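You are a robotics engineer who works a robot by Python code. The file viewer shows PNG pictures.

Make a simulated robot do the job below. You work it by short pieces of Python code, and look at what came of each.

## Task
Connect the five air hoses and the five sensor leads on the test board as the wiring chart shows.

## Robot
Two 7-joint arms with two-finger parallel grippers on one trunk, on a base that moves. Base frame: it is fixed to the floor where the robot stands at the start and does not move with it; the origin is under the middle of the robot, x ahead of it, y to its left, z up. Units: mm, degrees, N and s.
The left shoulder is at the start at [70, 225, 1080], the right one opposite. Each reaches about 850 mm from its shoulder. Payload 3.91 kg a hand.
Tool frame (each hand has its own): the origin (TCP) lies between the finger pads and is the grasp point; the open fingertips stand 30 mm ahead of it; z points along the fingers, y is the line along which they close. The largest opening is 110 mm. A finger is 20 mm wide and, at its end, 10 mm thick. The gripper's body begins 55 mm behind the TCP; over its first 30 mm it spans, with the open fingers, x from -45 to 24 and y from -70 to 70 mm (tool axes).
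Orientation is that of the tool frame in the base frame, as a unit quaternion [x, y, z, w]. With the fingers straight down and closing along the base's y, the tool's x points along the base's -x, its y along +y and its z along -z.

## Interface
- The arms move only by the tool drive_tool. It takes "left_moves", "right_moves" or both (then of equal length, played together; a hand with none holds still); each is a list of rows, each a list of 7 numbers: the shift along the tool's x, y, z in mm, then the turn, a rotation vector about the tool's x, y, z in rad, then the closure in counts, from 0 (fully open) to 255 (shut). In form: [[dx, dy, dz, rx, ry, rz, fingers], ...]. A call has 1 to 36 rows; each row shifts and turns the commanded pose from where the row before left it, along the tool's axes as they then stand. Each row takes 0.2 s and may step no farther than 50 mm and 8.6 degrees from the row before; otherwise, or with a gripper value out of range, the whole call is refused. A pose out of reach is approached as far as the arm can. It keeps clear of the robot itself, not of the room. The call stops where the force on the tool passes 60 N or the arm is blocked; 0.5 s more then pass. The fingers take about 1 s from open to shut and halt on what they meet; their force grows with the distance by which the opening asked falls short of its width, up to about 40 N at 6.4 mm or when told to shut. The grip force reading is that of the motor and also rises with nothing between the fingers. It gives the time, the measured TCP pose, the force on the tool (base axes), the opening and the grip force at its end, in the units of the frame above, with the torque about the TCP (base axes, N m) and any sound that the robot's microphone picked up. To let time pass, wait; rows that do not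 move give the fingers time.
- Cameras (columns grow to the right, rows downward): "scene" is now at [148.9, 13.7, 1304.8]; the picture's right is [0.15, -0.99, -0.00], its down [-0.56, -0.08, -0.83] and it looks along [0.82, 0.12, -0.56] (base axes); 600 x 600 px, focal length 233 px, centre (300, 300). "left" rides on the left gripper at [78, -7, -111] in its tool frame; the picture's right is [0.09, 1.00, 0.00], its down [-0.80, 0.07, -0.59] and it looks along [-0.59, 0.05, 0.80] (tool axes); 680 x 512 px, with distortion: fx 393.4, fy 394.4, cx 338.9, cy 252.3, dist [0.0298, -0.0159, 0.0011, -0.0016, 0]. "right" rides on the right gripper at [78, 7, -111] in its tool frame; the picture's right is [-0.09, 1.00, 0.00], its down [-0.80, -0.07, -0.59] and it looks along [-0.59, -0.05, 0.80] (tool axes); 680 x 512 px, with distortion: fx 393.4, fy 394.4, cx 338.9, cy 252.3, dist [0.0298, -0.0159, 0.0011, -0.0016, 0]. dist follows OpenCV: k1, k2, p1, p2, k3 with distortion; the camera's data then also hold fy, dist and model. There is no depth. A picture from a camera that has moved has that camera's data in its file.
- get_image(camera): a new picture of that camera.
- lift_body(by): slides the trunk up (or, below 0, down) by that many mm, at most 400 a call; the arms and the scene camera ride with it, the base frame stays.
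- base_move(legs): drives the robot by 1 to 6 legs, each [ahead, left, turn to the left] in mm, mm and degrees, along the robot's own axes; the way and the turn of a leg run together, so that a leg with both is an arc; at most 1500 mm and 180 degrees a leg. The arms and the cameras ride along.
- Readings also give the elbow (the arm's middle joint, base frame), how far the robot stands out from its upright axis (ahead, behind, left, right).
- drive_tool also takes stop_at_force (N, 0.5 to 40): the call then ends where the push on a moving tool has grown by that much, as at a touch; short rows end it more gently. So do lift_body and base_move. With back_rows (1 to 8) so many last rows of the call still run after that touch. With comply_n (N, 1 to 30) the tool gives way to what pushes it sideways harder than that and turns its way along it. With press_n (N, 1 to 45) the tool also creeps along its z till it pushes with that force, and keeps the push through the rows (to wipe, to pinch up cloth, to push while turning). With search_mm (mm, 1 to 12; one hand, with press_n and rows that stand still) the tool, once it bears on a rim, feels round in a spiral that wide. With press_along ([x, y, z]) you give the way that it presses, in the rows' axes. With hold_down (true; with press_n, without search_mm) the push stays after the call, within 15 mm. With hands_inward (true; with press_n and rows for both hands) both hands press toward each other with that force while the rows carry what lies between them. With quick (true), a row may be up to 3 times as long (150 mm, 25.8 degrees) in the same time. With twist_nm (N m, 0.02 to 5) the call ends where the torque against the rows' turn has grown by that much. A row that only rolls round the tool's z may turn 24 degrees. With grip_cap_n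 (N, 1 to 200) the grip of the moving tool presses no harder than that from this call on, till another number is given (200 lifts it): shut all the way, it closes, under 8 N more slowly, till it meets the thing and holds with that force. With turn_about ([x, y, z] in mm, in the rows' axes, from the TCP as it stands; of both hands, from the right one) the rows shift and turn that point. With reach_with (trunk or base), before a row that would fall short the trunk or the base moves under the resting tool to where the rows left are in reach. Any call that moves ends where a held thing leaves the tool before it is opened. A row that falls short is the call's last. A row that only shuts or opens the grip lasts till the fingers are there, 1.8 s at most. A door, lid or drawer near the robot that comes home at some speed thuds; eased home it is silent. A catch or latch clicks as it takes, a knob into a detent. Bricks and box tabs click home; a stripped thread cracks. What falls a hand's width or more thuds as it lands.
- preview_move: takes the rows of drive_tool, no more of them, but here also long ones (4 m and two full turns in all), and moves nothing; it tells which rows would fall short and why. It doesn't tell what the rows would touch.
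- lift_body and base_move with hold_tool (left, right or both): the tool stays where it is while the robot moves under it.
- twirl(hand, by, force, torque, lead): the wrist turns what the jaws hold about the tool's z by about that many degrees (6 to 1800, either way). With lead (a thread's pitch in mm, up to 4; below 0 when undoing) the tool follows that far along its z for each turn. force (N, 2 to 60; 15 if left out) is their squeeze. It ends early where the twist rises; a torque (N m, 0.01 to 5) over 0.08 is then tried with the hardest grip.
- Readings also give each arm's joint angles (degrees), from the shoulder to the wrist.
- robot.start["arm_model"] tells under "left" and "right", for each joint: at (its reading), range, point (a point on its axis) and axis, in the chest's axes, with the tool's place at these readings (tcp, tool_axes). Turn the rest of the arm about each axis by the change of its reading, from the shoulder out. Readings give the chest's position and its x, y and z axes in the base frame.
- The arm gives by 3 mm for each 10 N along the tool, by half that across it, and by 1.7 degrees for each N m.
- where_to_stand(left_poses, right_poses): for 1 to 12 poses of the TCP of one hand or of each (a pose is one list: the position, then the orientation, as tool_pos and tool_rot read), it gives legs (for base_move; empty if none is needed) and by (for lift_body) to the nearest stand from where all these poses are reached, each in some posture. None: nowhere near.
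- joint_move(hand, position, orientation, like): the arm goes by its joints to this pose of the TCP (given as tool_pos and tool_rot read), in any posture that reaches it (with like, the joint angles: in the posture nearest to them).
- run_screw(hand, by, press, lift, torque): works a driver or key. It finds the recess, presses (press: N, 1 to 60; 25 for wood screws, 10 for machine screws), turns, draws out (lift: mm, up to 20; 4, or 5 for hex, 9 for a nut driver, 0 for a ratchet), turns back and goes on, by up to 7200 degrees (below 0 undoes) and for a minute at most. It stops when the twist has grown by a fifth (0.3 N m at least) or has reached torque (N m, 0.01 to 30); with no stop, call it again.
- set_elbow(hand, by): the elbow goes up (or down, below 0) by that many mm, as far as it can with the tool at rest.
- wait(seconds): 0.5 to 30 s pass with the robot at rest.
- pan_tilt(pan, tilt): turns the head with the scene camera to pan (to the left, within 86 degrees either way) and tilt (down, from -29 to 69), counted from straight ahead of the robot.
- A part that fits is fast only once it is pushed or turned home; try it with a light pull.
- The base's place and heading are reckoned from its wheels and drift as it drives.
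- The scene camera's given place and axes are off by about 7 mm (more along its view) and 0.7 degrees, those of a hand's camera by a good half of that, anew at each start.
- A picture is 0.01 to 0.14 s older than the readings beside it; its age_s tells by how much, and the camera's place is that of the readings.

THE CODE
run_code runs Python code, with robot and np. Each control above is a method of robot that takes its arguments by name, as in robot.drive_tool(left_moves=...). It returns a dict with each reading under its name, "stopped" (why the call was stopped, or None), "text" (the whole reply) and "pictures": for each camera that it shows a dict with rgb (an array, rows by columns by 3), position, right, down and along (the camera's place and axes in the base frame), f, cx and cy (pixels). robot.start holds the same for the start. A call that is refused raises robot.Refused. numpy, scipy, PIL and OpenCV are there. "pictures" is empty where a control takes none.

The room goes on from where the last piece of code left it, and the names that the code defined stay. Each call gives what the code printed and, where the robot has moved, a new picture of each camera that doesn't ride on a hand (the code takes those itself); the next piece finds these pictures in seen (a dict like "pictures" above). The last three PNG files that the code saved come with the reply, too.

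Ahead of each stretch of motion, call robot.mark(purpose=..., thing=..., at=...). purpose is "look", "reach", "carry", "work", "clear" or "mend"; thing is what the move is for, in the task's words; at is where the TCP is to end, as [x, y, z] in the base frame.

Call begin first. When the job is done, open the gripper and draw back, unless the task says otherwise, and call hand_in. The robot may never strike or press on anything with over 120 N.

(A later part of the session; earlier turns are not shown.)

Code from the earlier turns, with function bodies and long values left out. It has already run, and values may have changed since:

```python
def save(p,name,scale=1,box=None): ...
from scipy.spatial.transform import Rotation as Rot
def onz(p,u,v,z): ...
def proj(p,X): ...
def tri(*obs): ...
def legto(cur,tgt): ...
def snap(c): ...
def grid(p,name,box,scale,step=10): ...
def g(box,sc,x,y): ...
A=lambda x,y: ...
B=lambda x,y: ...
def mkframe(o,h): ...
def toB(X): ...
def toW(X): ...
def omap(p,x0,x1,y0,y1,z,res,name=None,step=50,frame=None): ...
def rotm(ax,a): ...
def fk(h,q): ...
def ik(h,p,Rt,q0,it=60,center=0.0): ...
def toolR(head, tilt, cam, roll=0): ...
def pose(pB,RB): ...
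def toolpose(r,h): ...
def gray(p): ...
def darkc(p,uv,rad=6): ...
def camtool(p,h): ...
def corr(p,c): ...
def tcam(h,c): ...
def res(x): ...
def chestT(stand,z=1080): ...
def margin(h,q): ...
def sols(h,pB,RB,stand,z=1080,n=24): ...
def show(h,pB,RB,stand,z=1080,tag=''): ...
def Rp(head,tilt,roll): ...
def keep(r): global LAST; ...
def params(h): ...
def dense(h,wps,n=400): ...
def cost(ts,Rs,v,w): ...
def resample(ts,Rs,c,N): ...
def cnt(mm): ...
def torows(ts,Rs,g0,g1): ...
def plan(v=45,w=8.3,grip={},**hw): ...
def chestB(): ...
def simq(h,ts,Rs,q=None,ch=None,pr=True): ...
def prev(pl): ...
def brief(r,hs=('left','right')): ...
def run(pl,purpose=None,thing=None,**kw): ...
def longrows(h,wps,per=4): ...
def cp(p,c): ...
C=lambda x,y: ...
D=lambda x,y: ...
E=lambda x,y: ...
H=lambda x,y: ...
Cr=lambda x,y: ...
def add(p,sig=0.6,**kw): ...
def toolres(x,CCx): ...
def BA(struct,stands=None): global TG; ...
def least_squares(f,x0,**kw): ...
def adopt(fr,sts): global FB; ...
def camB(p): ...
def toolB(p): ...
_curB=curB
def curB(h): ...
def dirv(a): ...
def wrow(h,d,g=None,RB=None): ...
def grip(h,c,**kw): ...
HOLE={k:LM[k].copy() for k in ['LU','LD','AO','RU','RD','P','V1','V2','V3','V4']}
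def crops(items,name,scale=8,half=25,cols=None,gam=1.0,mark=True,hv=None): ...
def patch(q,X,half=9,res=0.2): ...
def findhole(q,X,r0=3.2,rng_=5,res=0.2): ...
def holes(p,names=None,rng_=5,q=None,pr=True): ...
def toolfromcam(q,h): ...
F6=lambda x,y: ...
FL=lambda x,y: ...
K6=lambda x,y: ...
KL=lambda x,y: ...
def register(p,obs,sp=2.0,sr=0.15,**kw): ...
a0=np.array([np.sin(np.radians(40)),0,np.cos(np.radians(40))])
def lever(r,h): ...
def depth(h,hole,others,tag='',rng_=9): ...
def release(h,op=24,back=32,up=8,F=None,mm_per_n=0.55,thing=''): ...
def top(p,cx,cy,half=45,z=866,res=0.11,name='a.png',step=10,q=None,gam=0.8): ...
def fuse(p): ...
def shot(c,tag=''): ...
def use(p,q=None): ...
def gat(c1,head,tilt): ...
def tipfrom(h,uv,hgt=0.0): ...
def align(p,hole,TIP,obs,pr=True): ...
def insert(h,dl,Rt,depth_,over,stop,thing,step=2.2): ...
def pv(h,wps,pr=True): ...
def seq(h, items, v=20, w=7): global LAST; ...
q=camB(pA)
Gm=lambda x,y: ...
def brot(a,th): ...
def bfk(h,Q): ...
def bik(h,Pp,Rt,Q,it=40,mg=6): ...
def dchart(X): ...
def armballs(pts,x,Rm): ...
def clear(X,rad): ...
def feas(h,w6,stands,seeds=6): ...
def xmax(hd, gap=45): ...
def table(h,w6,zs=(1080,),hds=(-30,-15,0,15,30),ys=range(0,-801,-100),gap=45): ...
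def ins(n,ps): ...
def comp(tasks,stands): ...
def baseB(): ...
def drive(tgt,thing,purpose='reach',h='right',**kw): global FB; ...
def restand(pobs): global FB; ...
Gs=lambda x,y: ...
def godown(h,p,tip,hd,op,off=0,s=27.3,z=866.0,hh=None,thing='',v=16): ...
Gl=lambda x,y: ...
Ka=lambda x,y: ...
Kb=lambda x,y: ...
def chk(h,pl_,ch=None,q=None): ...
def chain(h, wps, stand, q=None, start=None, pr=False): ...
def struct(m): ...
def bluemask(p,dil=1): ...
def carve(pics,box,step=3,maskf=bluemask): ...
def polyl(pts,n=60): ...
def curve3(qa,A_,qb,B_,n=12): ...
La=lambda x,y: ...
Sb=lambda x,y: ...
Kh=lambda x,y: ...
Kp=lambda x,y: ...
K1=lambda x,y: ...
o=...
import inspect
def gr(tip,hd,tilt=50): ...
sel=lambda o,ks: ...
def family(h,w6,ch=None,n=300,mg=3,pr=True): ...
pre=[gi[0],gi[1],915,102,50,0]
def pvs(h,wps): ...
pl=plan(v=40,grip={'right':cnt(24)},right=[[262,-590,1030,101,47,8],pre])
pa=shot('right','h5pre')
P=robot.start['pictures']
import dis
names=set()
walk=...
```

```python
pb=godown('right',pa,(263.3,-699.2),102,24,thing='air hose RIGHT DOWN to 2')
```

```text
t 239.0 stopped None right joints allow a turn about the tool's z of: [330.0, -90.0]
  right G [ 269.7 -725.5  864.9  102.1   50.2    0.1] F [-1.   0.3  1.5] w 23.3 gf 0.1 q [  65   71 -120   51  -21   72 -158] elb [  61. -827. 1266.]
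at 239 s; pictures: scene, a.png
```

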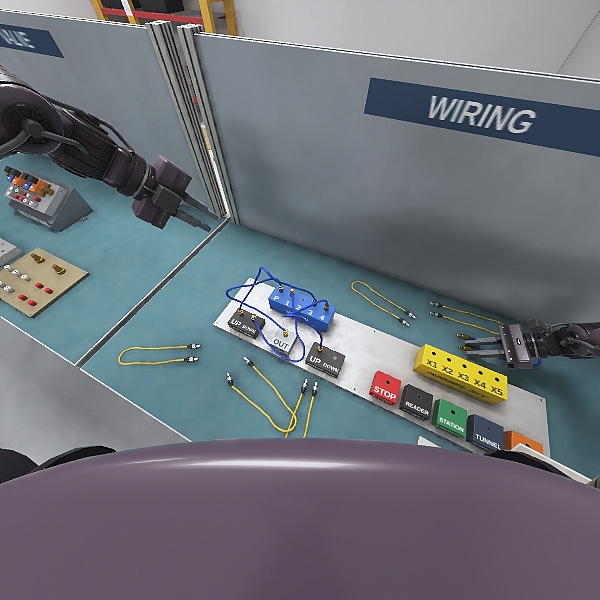

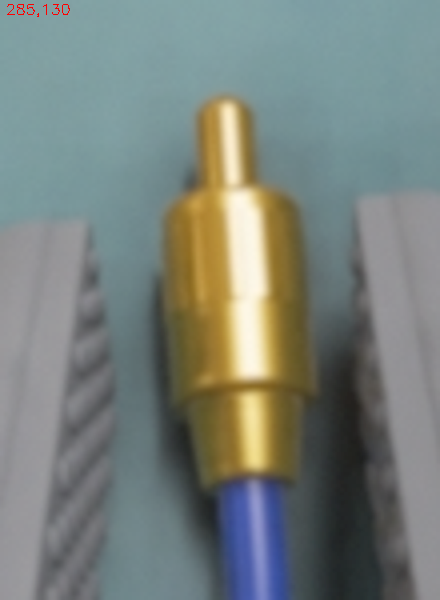

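```python
robot.mark(purpose='reach',thing='air hose RIGHT DOWN to 2',at=list(map(float,toW(_curB('right')[0]))))
r=grip('right',255);zg=params('right')[2]
pc=shot('right','h5grip');crops([(pc,(340,205))],'a.png',4,55,gam=0.8,mark=False,hv=75)
hov=[*(HOLE['V2']+[0,0,37]),160,40,180]
wps=[[266,-712,915,102,50,5],[250,-580,1010,110,45,70],[235,-370,1020,135,41,150],[200,-250,995,157,40,178],hov]
lg=pv('right',wps+[ins('V2',160)])
```

```text
t 239.8 stopped None right joints allow a turn about the tool's z of: [330.0, -90.0]
  right G [ 270.1 -725.5  864.9  102.1   50.2    0.1] F [0.7 0.  0.6] w 11.9 gf 40.1 q [  65   71 -120   51  -21   73 -158] elb [  63. -826. 1268.]
every row is in reach
  right 0 [  65.   70. -120.   50.  -19.   73. -156.] e0 elb [  66. -825. 1267.] wr [ 304. -885. 1008.]
  right 5 [  93.   81. -127.   70.  -49.   60. -152.] e0 elb [  40. -856. 1318.] wr [ 298. -840. 1099.]
  right 10 [  92.   82. -114.   79.  -60.   51. -124.] e0 elb [  35. -860. 1321.] wr [ 302. -782. 1144.]
  right 15 [  89.   79. -105.   84.  -62.   45.  -93.] e0 elb [  50. -848. 1319.] wr [ 307. -718. 1165.]
  right 20 [  85.   70. -100.   85.  -64.   42.  -62.] e0 elb [  81. -816. 1314.] wr [ 317. -642. 1173.]
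  right 25 [ 85.  56. -97.  78. -68.  40. -34.] e0 elb [ 123. -753. 1309.] wr [ 332. -547. 1178.]
  right 30 [  89.   27. -105.   56.  -75.   48.  -14.] e0 elb [ 154. -610. 1315.] wr [ 344. -402. 1176.]
  right 35 [  86.   -0. -126.   36.  -66.   66.   -3.] e0 elb [ 116. -476. 1295.] wr [ 306. -278. 1123.]
  right 36 [  85.   -1. -128.   34.  -63.   67.   -1.] e0 elb [ 114. -473. 1287.] wr [ 306. -278. 1110.]
at 240 s; pictures: scene, a.png
```

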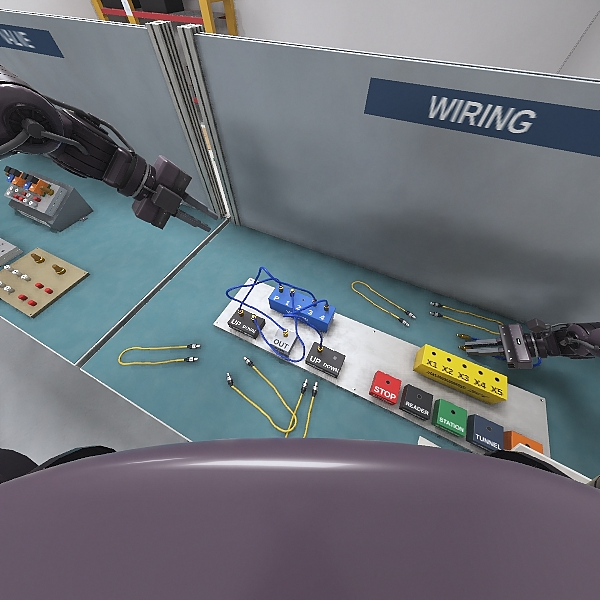

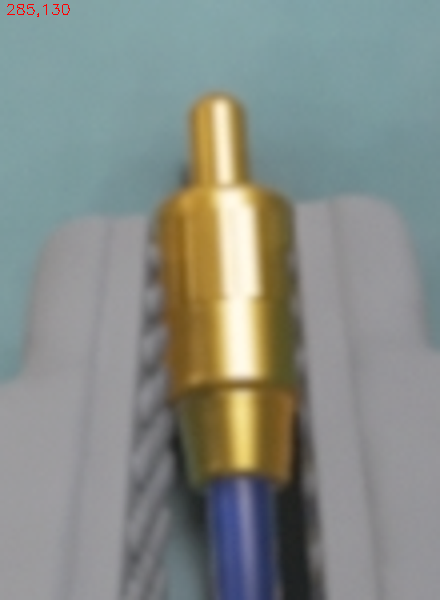

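```python
pl=plan(v=30,right=wps[:3]);lg=chk('right',pl['right'])
r=run(pl,'carry','air hose RIGHT DOWN to 2')
ps=shot('scene','c5');save(ps,'a.png',3,box=(230,200,560,440));pa=shot('right','c5');save(pa,'b.png',1.5)
pl_=shot('left','c5');save(pl_,'c.png',1.5)
```

```text
right min clear 53 at row 17 of 20 ik err 0 margin 14 end q [  88.   42. -101.   70.  -70.   43.  -19.] elb [ 147. -687. 1314.]
t 244.1 stopped None right joints allow a turn about the tool's z of: [190.0, -180.0]
  right G [ 234.6 -368.  1019.7  134.4   40.6  149.6] F [-0.4 -0.1 -0.9] w 11.9 gf 39.9 q [  91   43 -105   73  -66   44  -15] elb [ 144. -690. 1323.]
at 245 s; pictures: scene, a.png, b.png, c.png
```

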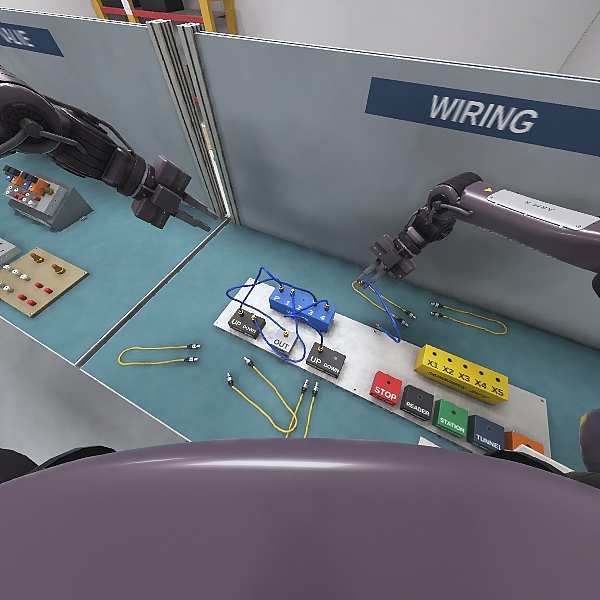

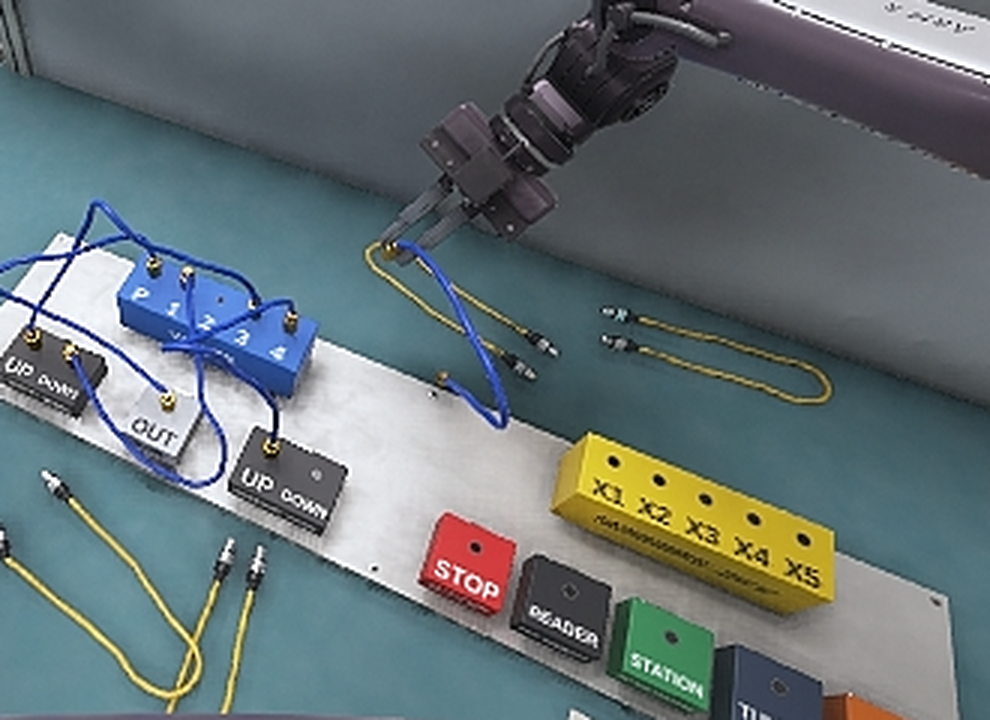

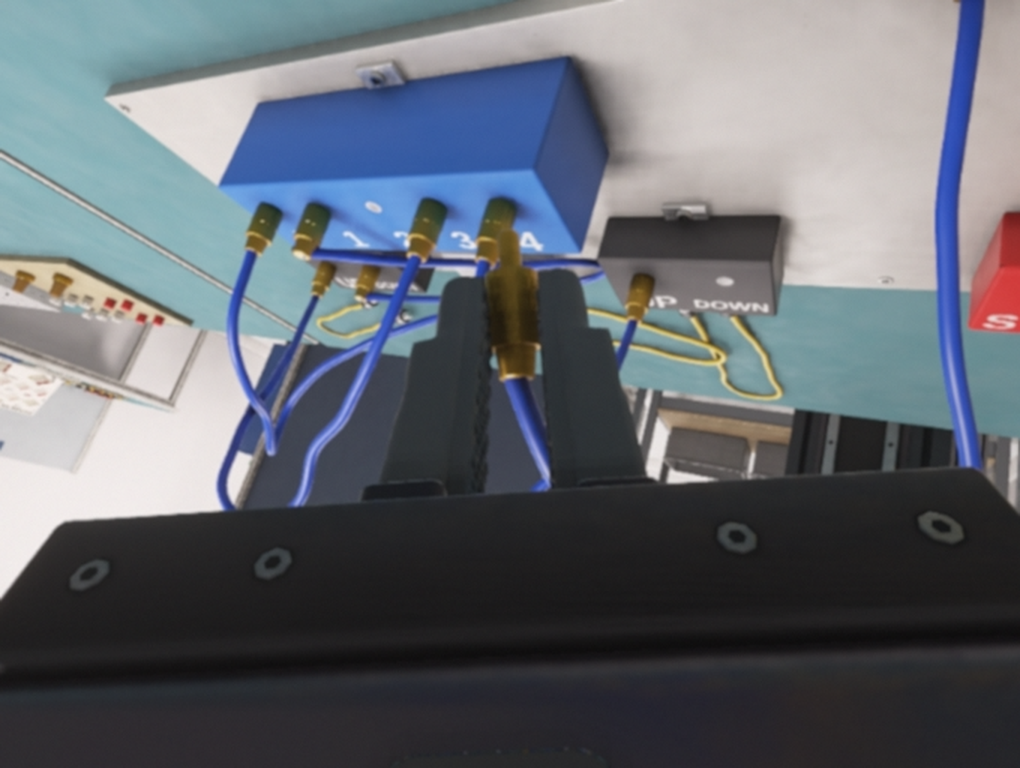

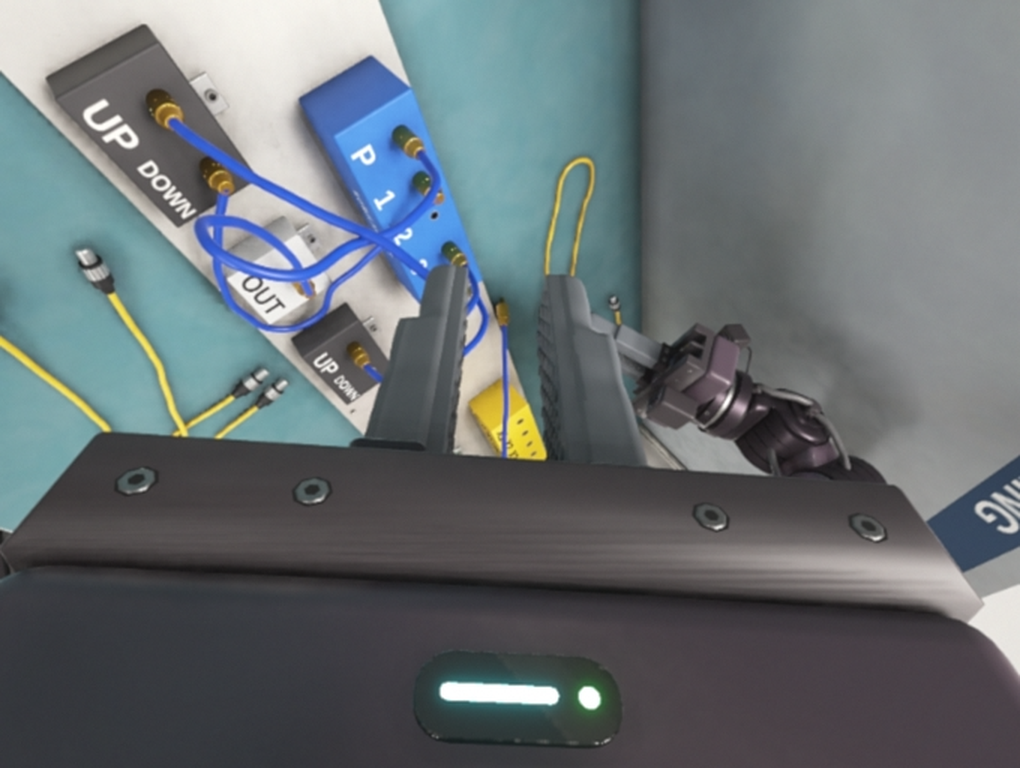

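```python
Sx=lambda x,y:g((230,200),3,x,y)
print(tri((camB(ps),*Sx(443,378)),(camB(pl_),*H(502,312))))
crops([(pc,(340,205)),(pa,(340,205)),(pl_,H(502,312))],'a.png',4,45,gam=0.7,mark=False,hv=75)
```

```text
(array([ 217.99, -459.72,  876.44]), [0.1, 0.1])
at 245 s; pictures: a.png
```

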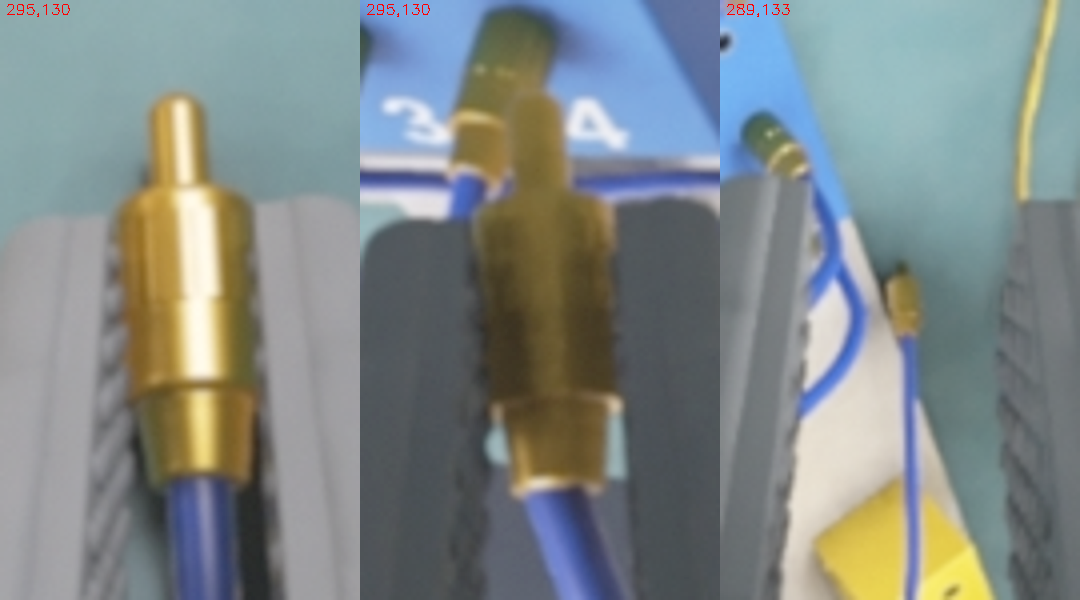

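```python
TIP,s_=tipfrom('right',(338.8,152.5),865.4-zg);print(TIP,s_)
pl=plan(v=22,right=[[212,-262,1003,155,40,176],[180,-232,980,160,40,180],hov]);prev(pl)
r=run(pl,'carry','air hose RIGHT DOWN to 2')
ps=shot('scene','c5');save(ps,'a.png',3,box=(230,200,560,440));pa=shot('right','hovV2');save(pa,'b.png',1.5)
o=holes(pa,['V2','RD'])
```

```text
[13.06 -0.03 48.18] 28.72528462581106
10 rows; every row is in reach
t 247.8 stopped None right joints allow a turn about the tool's z of: [190.0, -210.0]
  right G [ 171.2 -230.8  969.2  160.4   40.3  180.6] F [ 0.1  0.3 -0.4] w 11.9 gf 39.7 q [  88    3 -123   40  -68   63   -3] elb [ 122. -488. 1301.]
V2 [-2.3  1.8] 0.20 0.67 |
at 248 s; pictures: scene, a.png, b.png
```

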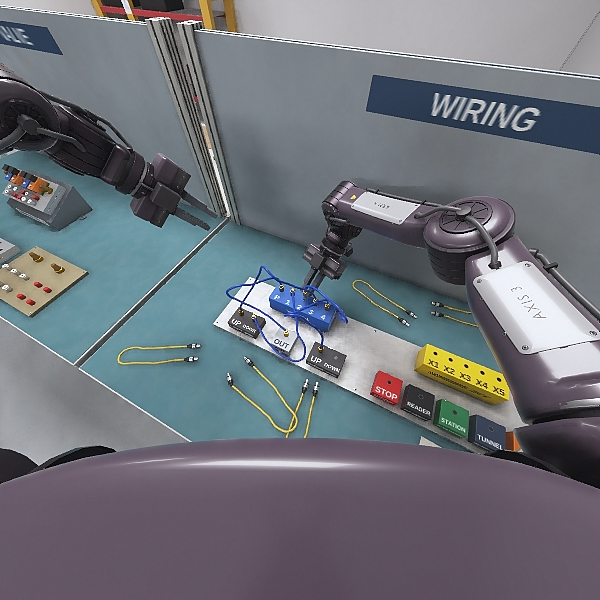

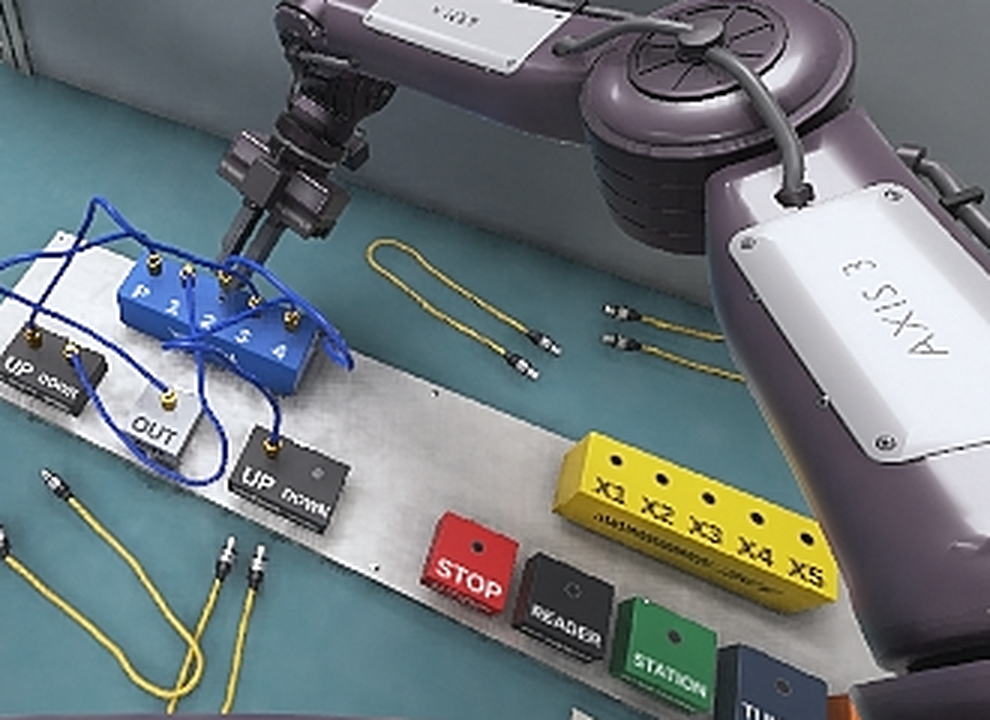

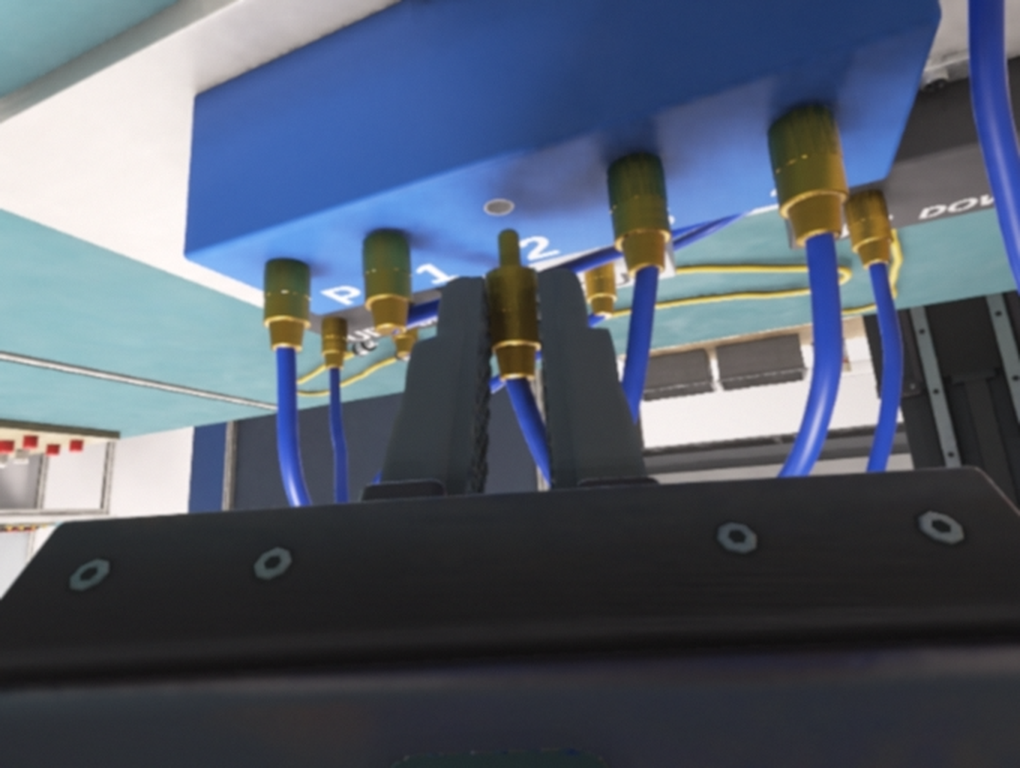

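```python
q=camB(pa)
it=[(pa,proj(q,HOLE[n]+[0,0,14]),proj(q,[HOLE[n]+[0,0,z] for z in (0,10,20,29)])) for n in ['P','V1','V2','V3','V4','RU']]
crops(it,'a.png',4,42,cols=3,gam=0.7,mark=False,hv=55)
pl_=shot('left','hovV2');crops([(pl_,proj(camB(pl_),HOLE['V2']))],'b.png',8,50,gam=0.8)
```

```text
at 248 s; pictures: a.png, b.png
```

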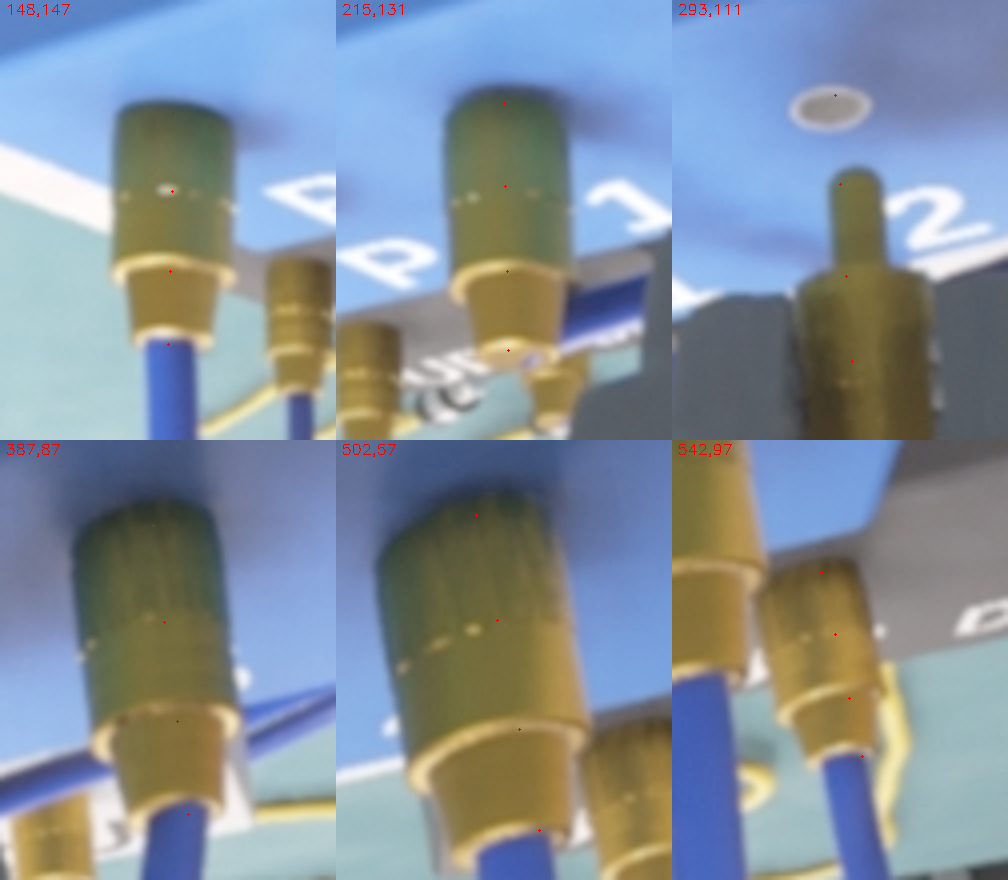

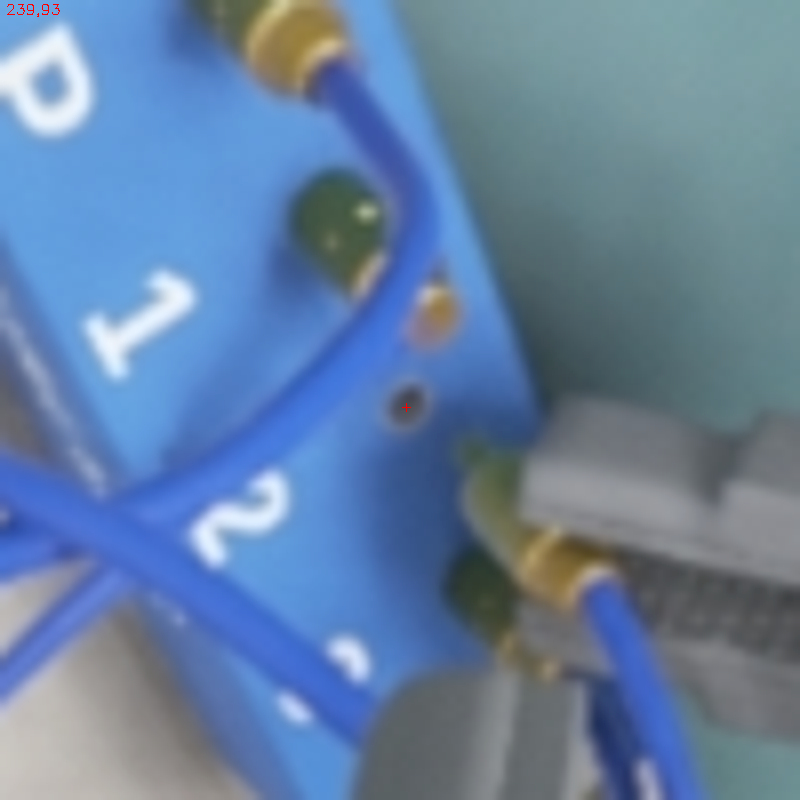

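```python
def regp(p,obs,rings,h0=20.5,sh=1.0,sp=1.5,sr=0.15):
    q0=camB(p);ks=list(rings)
    def mk(x):
        q=dict(q0);Rm=Rot.from_rotvec(np.radians(x[3:6])).as_matrix();q['position']=q0['position']+x[:3]
        for k in('right','down','along'): q[k]=Rm@q0[k]
        return q
    def f(x):
        q=mk(x);out=list(x[:3]/sp)+list(x[3:6]/sr)+[x[6]/1.5]+list(x[7:]/sh)
        for k,uv in obs.items(): out+=list((proj(q,HOLE[k])-uv)/0.3)
        for i,k in enumerate(ks): out+=list((proj(q,HOLE[k]+[0,0,h0+x[6]+x[7+i]])-rings[k])/0.6)
        return np.array(out)
    s=least_squares(f,np.zeros(7+len(ks)));print('shift',s.x[:6].round(2),'heights',dict(zip(ks,(h0+s.x[6]+s.x[7:]).round(1))),'res',s.fun[7+len(ks):].round(1));return mk(s.x)
rings=dict(P=(191,214.75),V1=(258.25,201.25),V3=(428,159.25),V4=(542.25,135.75),RU=(581.75,162.75))
q=regp(pa,o,rings)
TIP,s_=tipfrom('right',(293+(856-672)/4-.5,111+166/4-.5),865.4-zg);print(TIP,s_)
t,Rt=toolfromcam(q,'right');dl=HOLE['V2']-(t+Rt@TIP);print('delta',dl,Rt@a0)
ql=camB(pl_);ol=holes(pl_,['V2']);ql=register(pl_,ol);print(tri((q,293+(856-672)/4-.5,111+172/4-.5),(ql,239+468/8-.5,93+441/8-.5))[0]-HOLE['V2'])
```

```text
shift [ 2.19 -1.43 -0.07 -0.06  0.01  0.01] heights {'P': np.float64(19.1), 'V1': np.float64(20.1), 'V3': np.float64(19.5), 'V4': np.float64(20.9), 'RU': np.float64(19.7)} res [ 1.1 -0.1 -0.1  0.2 -1.6 -0.  -0.5  0.2 -0.2 -0.2  0.3  0. ]
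[13.2  -0.14 48.35] 28.955664967311726
delta [-2.58  3.5  -8.55] [-0.01 -0.01 -1.  ]
V2 [0.2 0.5] 0.30 0.64 | 
reg shift [-0.19 -0.23  0.16] [0.02 0.   0.  ] res [-0.  0.]
[ 3.78 -3.74  9.71]
at 248 s; pictures: none, as the robot has not moved
```

```python
dl=np.array([-2.9,3.55,-8.8])
r=insert('right',dl,Rt,12,9.5,22,'air hose RIGHT DOWN to 2',step=2.6)
pa=shot('right','inV2');save(pa,'b.png',1.5)
```

```text
t 251.1 stopped stopped in row 12 (right hand): the force on the tool changed by as much as was asked; the commanded pose now lies on the row's line, as far along as the tool got right joints allow a turn about the tool's z of: [190.0, -210.0] heard: snap stopped in row 12 (right hand): the force on the tool changed by as much as was asked; the commanded pose now lies on the row's line, as far along as the tool got
  right G [ 169.6 -227.4  946.5  160.    40.6  180.1] F [ 0.5 -0.5  0.7] w 11.9 gf 39.5 q [  85    1 -125   37  -65   64   -2] elb [ 115. -481. 1288.]
at 251 s; pictures: scene, b.png
```

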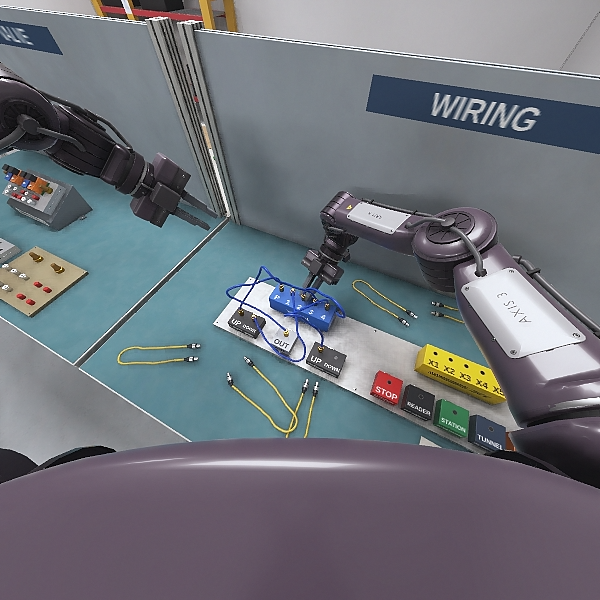

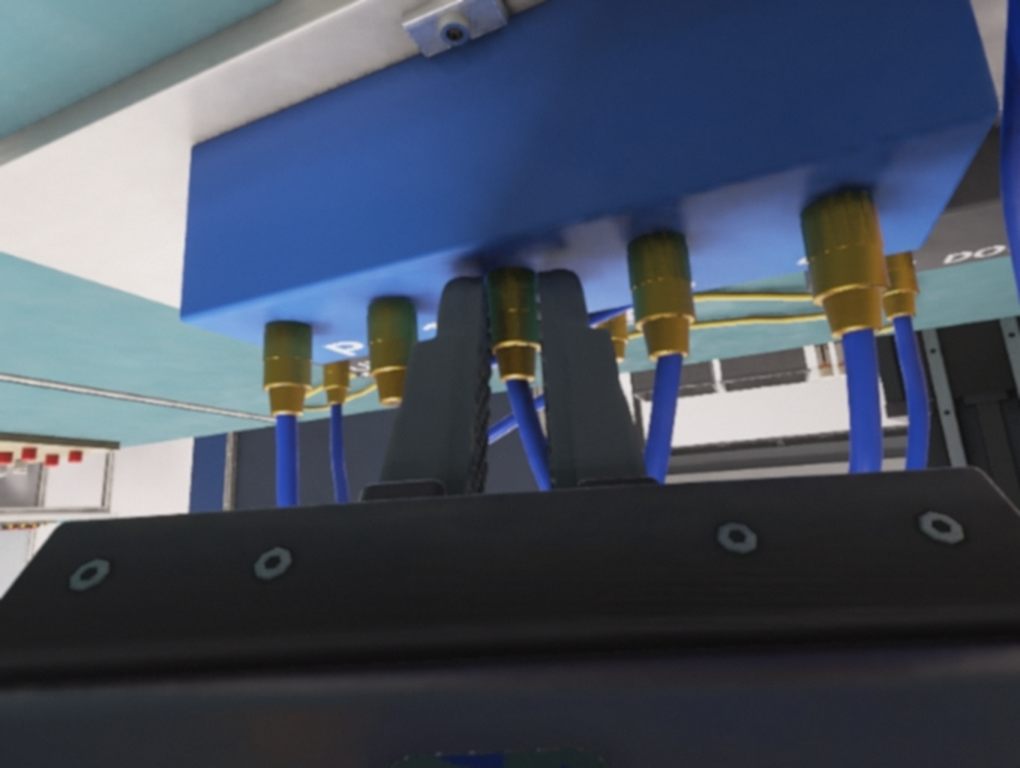

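```python
q=camB(pa);q['position']=q['position']+[2.2,-1.4,0]
ang=np.radians(np.arange(0,360,20));circ=lambda c,r_:np.array(c)+r_*np.c_[np.cos(ang),np.sin(ang),0*ang]
it=[(pa,proj(q,HOLE[n]+[0,0,14]),proj(q,np.r_[circ(HOLE[n]+[0,0,19.7],6.75),circ(HOLE[n]+[0,0,0],6.75)])) for n in ['P','V1','V2','V3','V4','RU']]
crops(it,'a.png',5,38,cols=3,gam=0.7,mark=False,hv=52)
```

```text
at 251 s; pictures: a.png
```

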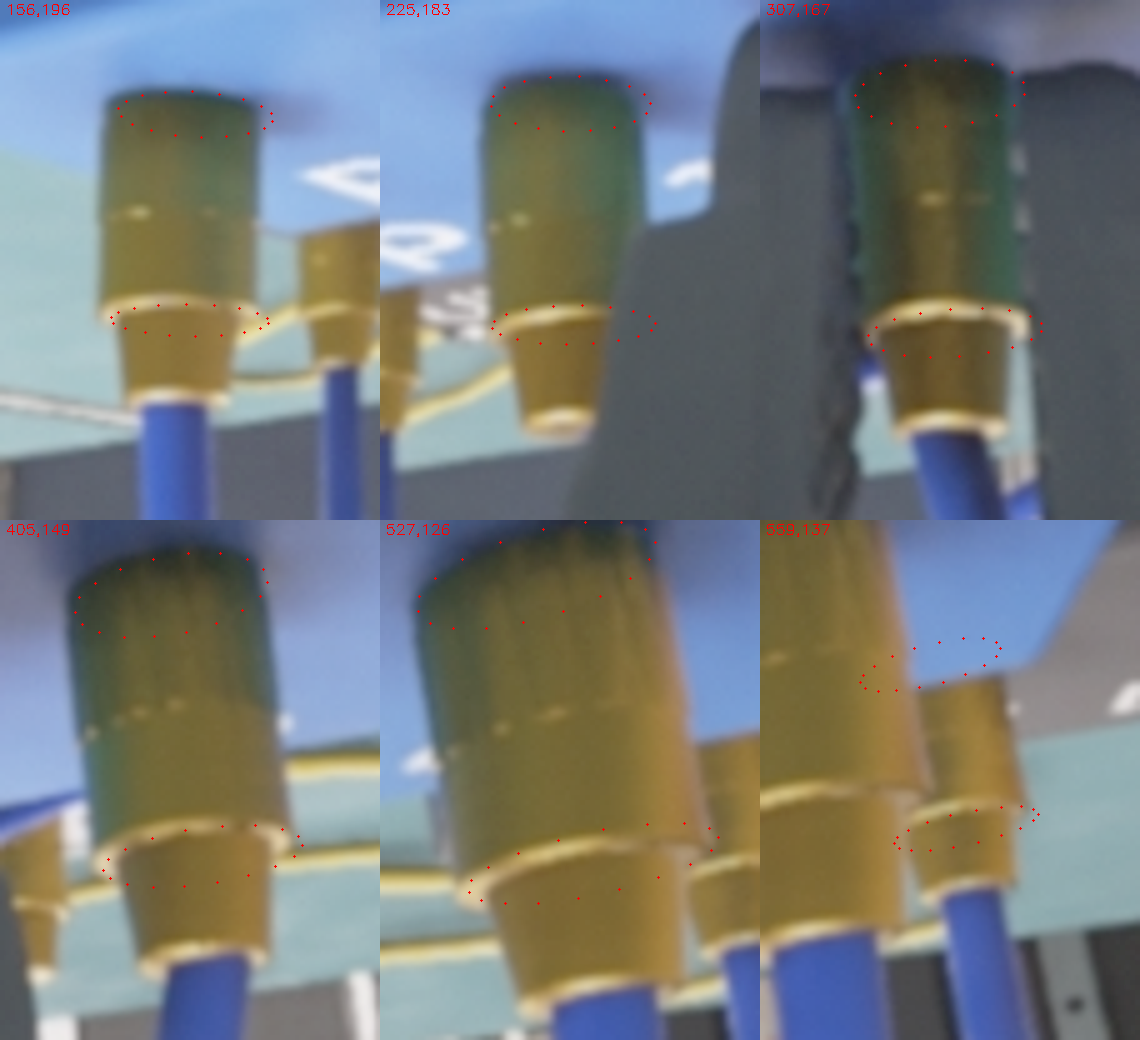

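```python
r=release('right',op=20,back=40,up=12,thing='air hose RIGHT DOWN to 2')
ps=shot('scene','relV2');save(ps,'a.png',5,box=(260,230,440,400));pa=shot('right','relV2');save(pa,'b.png',1.5)
pl_=shot('left','relV2');save(pl_,'c.png',3,box=(200,60,520,320))
```

```text
t 253.2 stopped None right joints allow a turn about the tool's z of: [180.0, -210.0]
  right G [ 206.1 -241.6  959.9  160.6   40.5  180.6] F [1.  0.5 0.5] w 20.3 gf 0.1 q [  87   -2 -138   29  -58   79    0] elb [ 111. -467. 1292.]
at 253 s; pictures: scene, a.png, b.png, c.png
```

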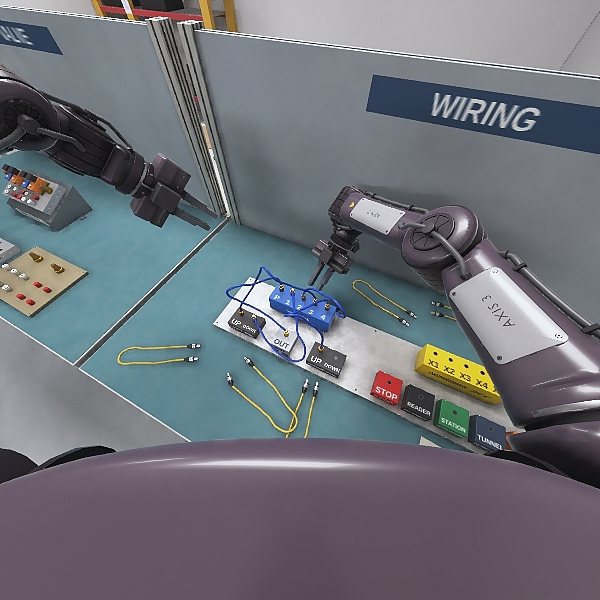

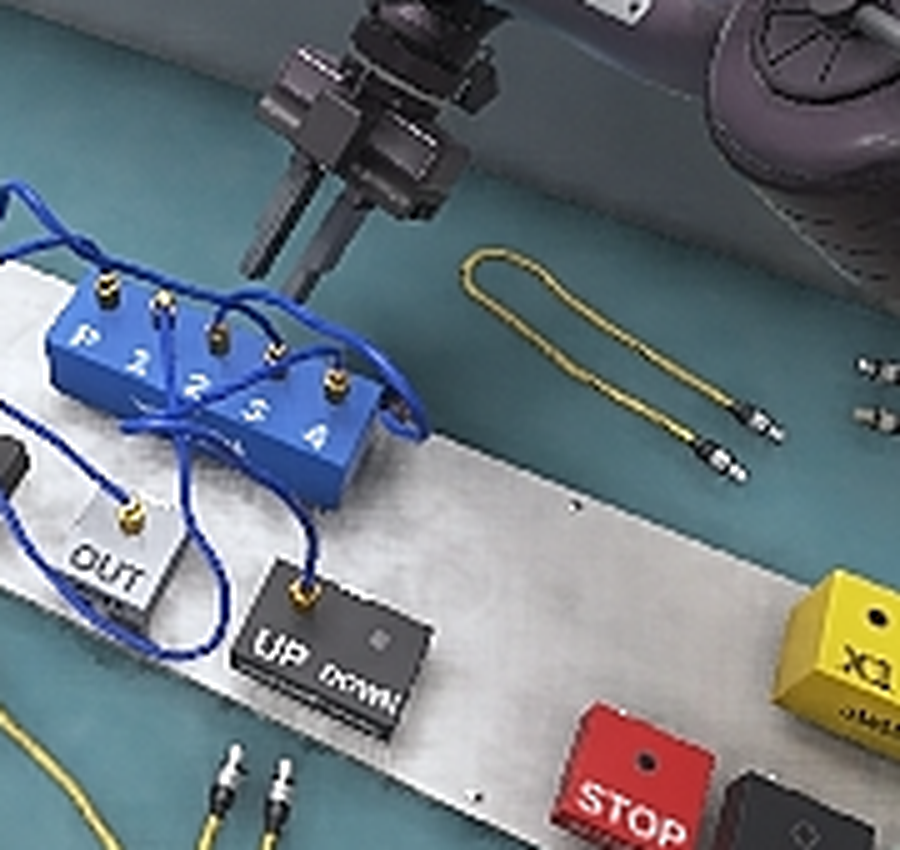

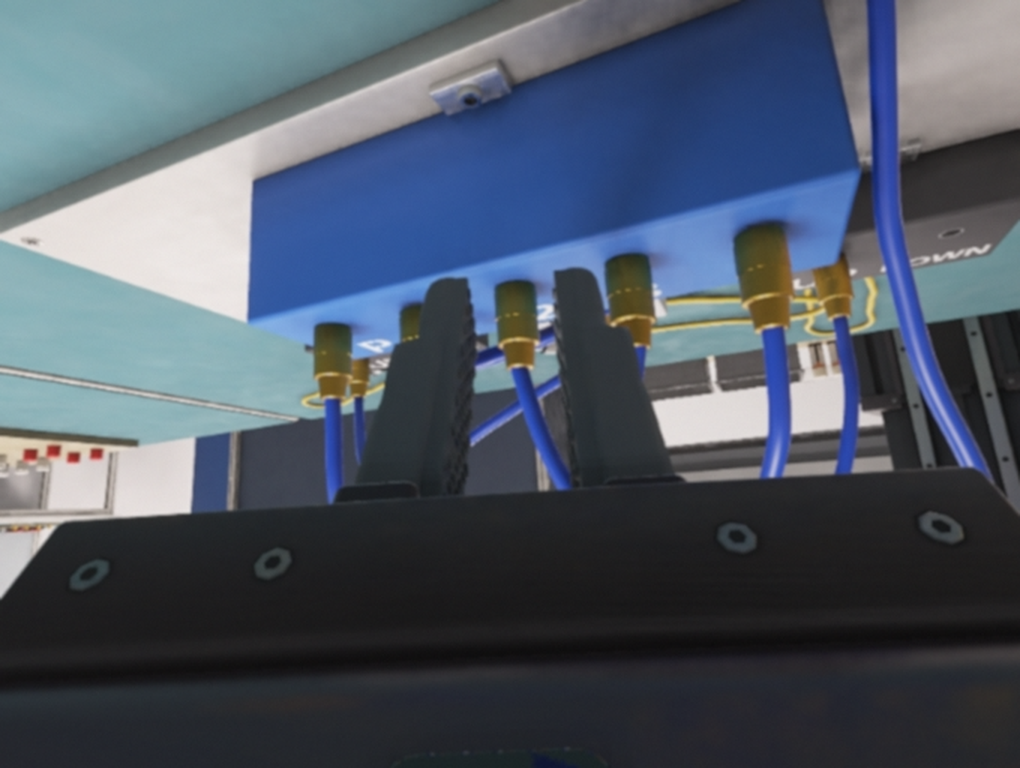

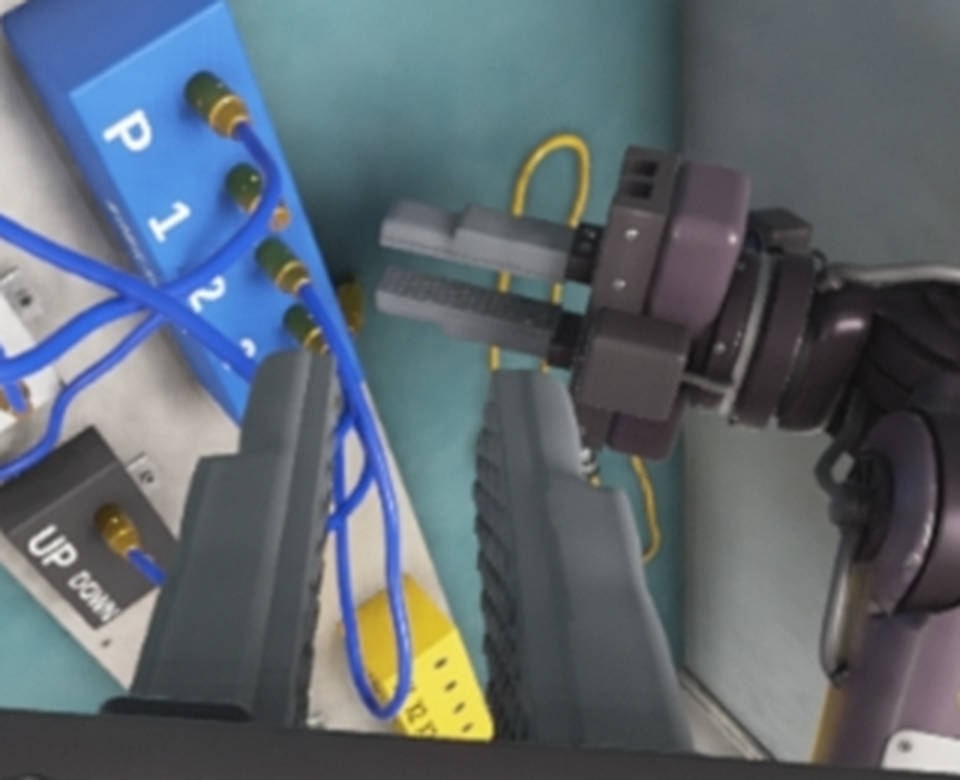

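```python
Sx=lambda x,y:g((260,230),5,x,y);Lx=lambda x,y:g((200,60),3,x,y)
qs=camB(ps);qs=register(ps,holes(ps,['X1','STOP','READER','STATION'],pr=False));ql=camB(pl_);qr=camB(pa);qr['position']=qr['position']+[2.2,-1.4,0]
print('plug',tri((qs,*Sx(397,410)),(ql,*Lx(350,305))))
print('apex',tri((qs,*Sx(422,436)),(ql,*Lx(385,715))))
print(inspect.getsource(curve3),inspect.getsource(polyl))
crops([(ps,Sx(397,410)),(pl_,Lx(350,305))],'a.png',12,22,gam=0.7,mark=False)
```

```text
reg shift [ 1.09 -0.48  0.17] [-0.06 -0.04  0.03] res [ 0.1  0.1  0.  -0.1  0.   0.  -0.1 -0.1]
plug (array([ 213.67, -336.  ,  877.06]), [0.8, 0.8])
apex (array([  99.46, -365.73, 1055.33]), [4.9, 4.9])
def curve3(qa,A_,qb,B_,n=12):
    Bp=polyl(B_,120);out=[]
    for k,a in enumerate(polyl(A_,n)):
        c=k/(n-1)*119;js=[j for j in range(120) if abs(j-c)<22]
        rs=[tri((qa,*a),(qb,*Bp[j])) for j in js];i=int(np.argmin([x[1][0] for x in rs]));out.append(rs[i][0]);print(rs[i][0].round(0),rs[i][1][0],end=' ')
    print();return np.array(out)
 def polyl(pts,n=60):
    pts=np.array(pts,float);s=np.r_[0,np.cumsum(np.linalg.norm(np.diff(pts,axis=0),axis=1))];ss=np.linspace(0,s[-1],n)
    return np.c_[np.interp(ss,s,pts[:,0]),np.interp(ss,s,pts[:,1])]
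at 253 s; pictures: a.png
```

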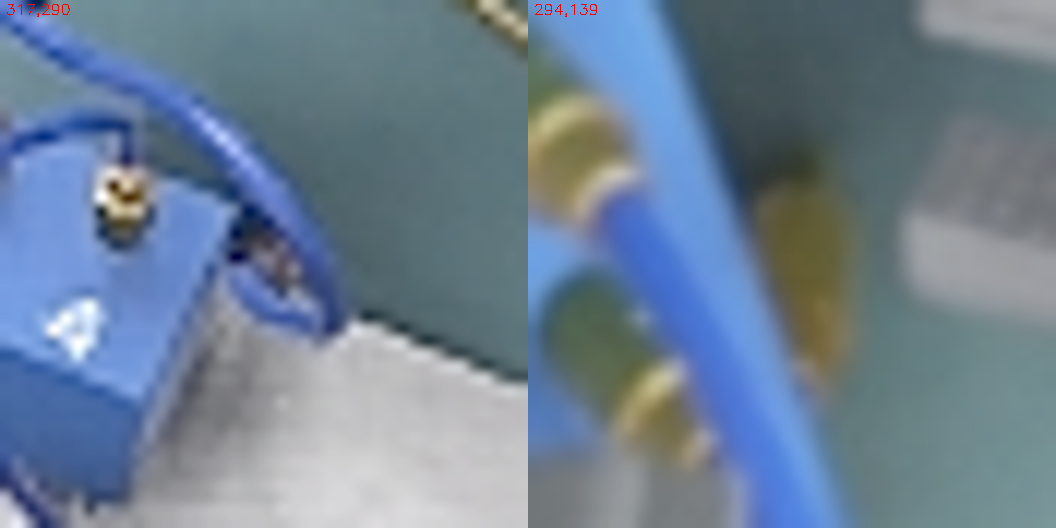

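```python
S2=lambda x,y:g((317,290),12,x,y);L2=lambda x,y:g((294,139),12,x-528,y)
print('tip',tri((qs,*S2(238,222)),(ql,*L2(808,158))))
print('mid',tri((qs,*S2(268,255)),(ql,*L2(803,262))))
print('boot',tri((qs,*S2(297,297)),(ql,*L2(808,392))))
# descending leg: right camera and left camera
Ar=[H(880,2),H(884,120),H(890,230),H(915,340),H(945,410),H(975,470)]
Bl=[Lx(345,335),Lx(342,420),Lx(340,520),Lx(345,620),Lx(360,690),Lx(385,717)]
Bp=polyl(Bl,200)
for a in polyl(Ar,7):
    rs=[tri((qr,*a),(ql,*b)) for b in Bp];i=int(np.argmin([x[1][0] for x in rs]));print(rs[i][0].round(0),rs[i][1],end=' ')
print()
As=[Sx(215,318),Sx(240,297),Sx(290,305),Sx(350,345),Sx(400,395),Sx(425,432)]
Bl=[Lx(310,295),Lx(345,360),Lx(380,470),Lx(398,590),Lx(403,680),Lx(388,716)];Bp=polyl(Bl,200)
for a in polyl(As,8):
    rs=[tri((qs,*a),(ql,*b)) for b in Bp];i=int(np.argmin([x[1][0] for x in rs]));print(rs[i][0].round(0),rs[i][1],end=' ')
```

```text
tip (array([ 221.88, -323.49,  875.04]), [0.7, 0.7])
mid (array([ 215.01, -334.75,  877.63]), [0.1, 0.1])
boot (array([ 205.5 , -346.93,  883.24]), [2.4, 2.4])
[ 200. -337.  894.] [0.2, 0.2] [ 190. -337.  908.] [0.1, 0.1] [ 179. -336.  924.] [0.1, 0.1] [ 167. -337.  941.] [0.1, 0.1] [ 153. -339.  960.] [0.2, 0.2] [ 138. -345.  980.] [0.1, 0.1] [ 123. -353. 1001.] [0.0, 0.0] 
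[ 169. -226.  966.] [0.4, 0.4] [ 156. -250. 1015.] [0.0, 0.0] [ 135. -279. 1053.] [0.0, 0.0] [ 133. -297. 1051.] [0.0, 0.0] [ 138. -314. 1037.] [0.0, 0.0] [ 163. -326.  986.] [0.0, 0.0] [ 177. -342.  947.] [0.0, 0.0] [ 197. -358.  891.] [0.0, 0.0]
at 253 s; pictures: none, as the robot has not moved
```

```python
def unit(v): v=np.array(v,float);return v/np.linalg.norm(v)
def toparams(Gp,RB,o0):
    f=lambda o:np.r_[np.degrees(Rot.from_matrix(Rp(*o).T@RB).as_rotvec()),1e-3*(o-o0)]
    return np.r_[Gp,least_squares(f,np.array(o0,float)).x]
def cone(d,phi,al=40):
    d=unit(d);n=unit(np.cross([0,0,1],d));u=np.cross(d,n);a,f=np.radians([al,phi])
    z=np.cos(a)*d+np.sin(a)*(-np.cos(f)*u+np.sin(f)*n);x=unit(d-(d@z)*z);return np.c_[x,np.cross(z,x),z]
d=unit([.6,.3,-.74]);RB=cone(d,42);Gp=np.array([208,-338,885.]);w=toparams(Gp-58*RB[:,2]+[10,0,0],RB,[100,30,95]);print(w,RB.round(2))
wps=[[243,-285,965,140,36,150],w]
pl=plan(v=25,grip={'right':cnt(22)},right=wps);prev(pl);lg=chk('right',pl['right'])
r=run(pl,'reach','air hose RIGHT DOWN to 2')
pa=shot('right','j5');save(pa,'b.png',1.5);ps=shot('scene','j5');pl_=shot('left','j5');save(pl_,'c.png',3,box=(200,60,520,320));save(ps,'a.png',5,box=(260,230,440,400))
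```

```text
[ 220.83 -364.48  936.53   96.09   27.33  101.8 ] [[ 0.99 -0.11 -0.05]
 [-0.08 -0.89  0.46]
 [-0.09 -0.45 -0.89]]
8 rows; every row is in reach
right min clear 43 at row 3 of 9 ik err 0 margin 7 end q [  84.   53. -106.   97.  -46.    7.  -16.] elb [ 126. -740. 1297.]
t 256.3 stopped None right joints allow a turn about the tool's z of: [200.0, -170.0]
  right G [ 220.  -364.7  934.8   94.8   27.3  100.7] F [-0.1  0.2 -0.3] w 21.2 gf 0.0 q [  83   53 -107   97  -44    5  -16] elb [ 126. -745. 1303.]
at 256 s; pictures: scene, b.png, c.png, a.png
```

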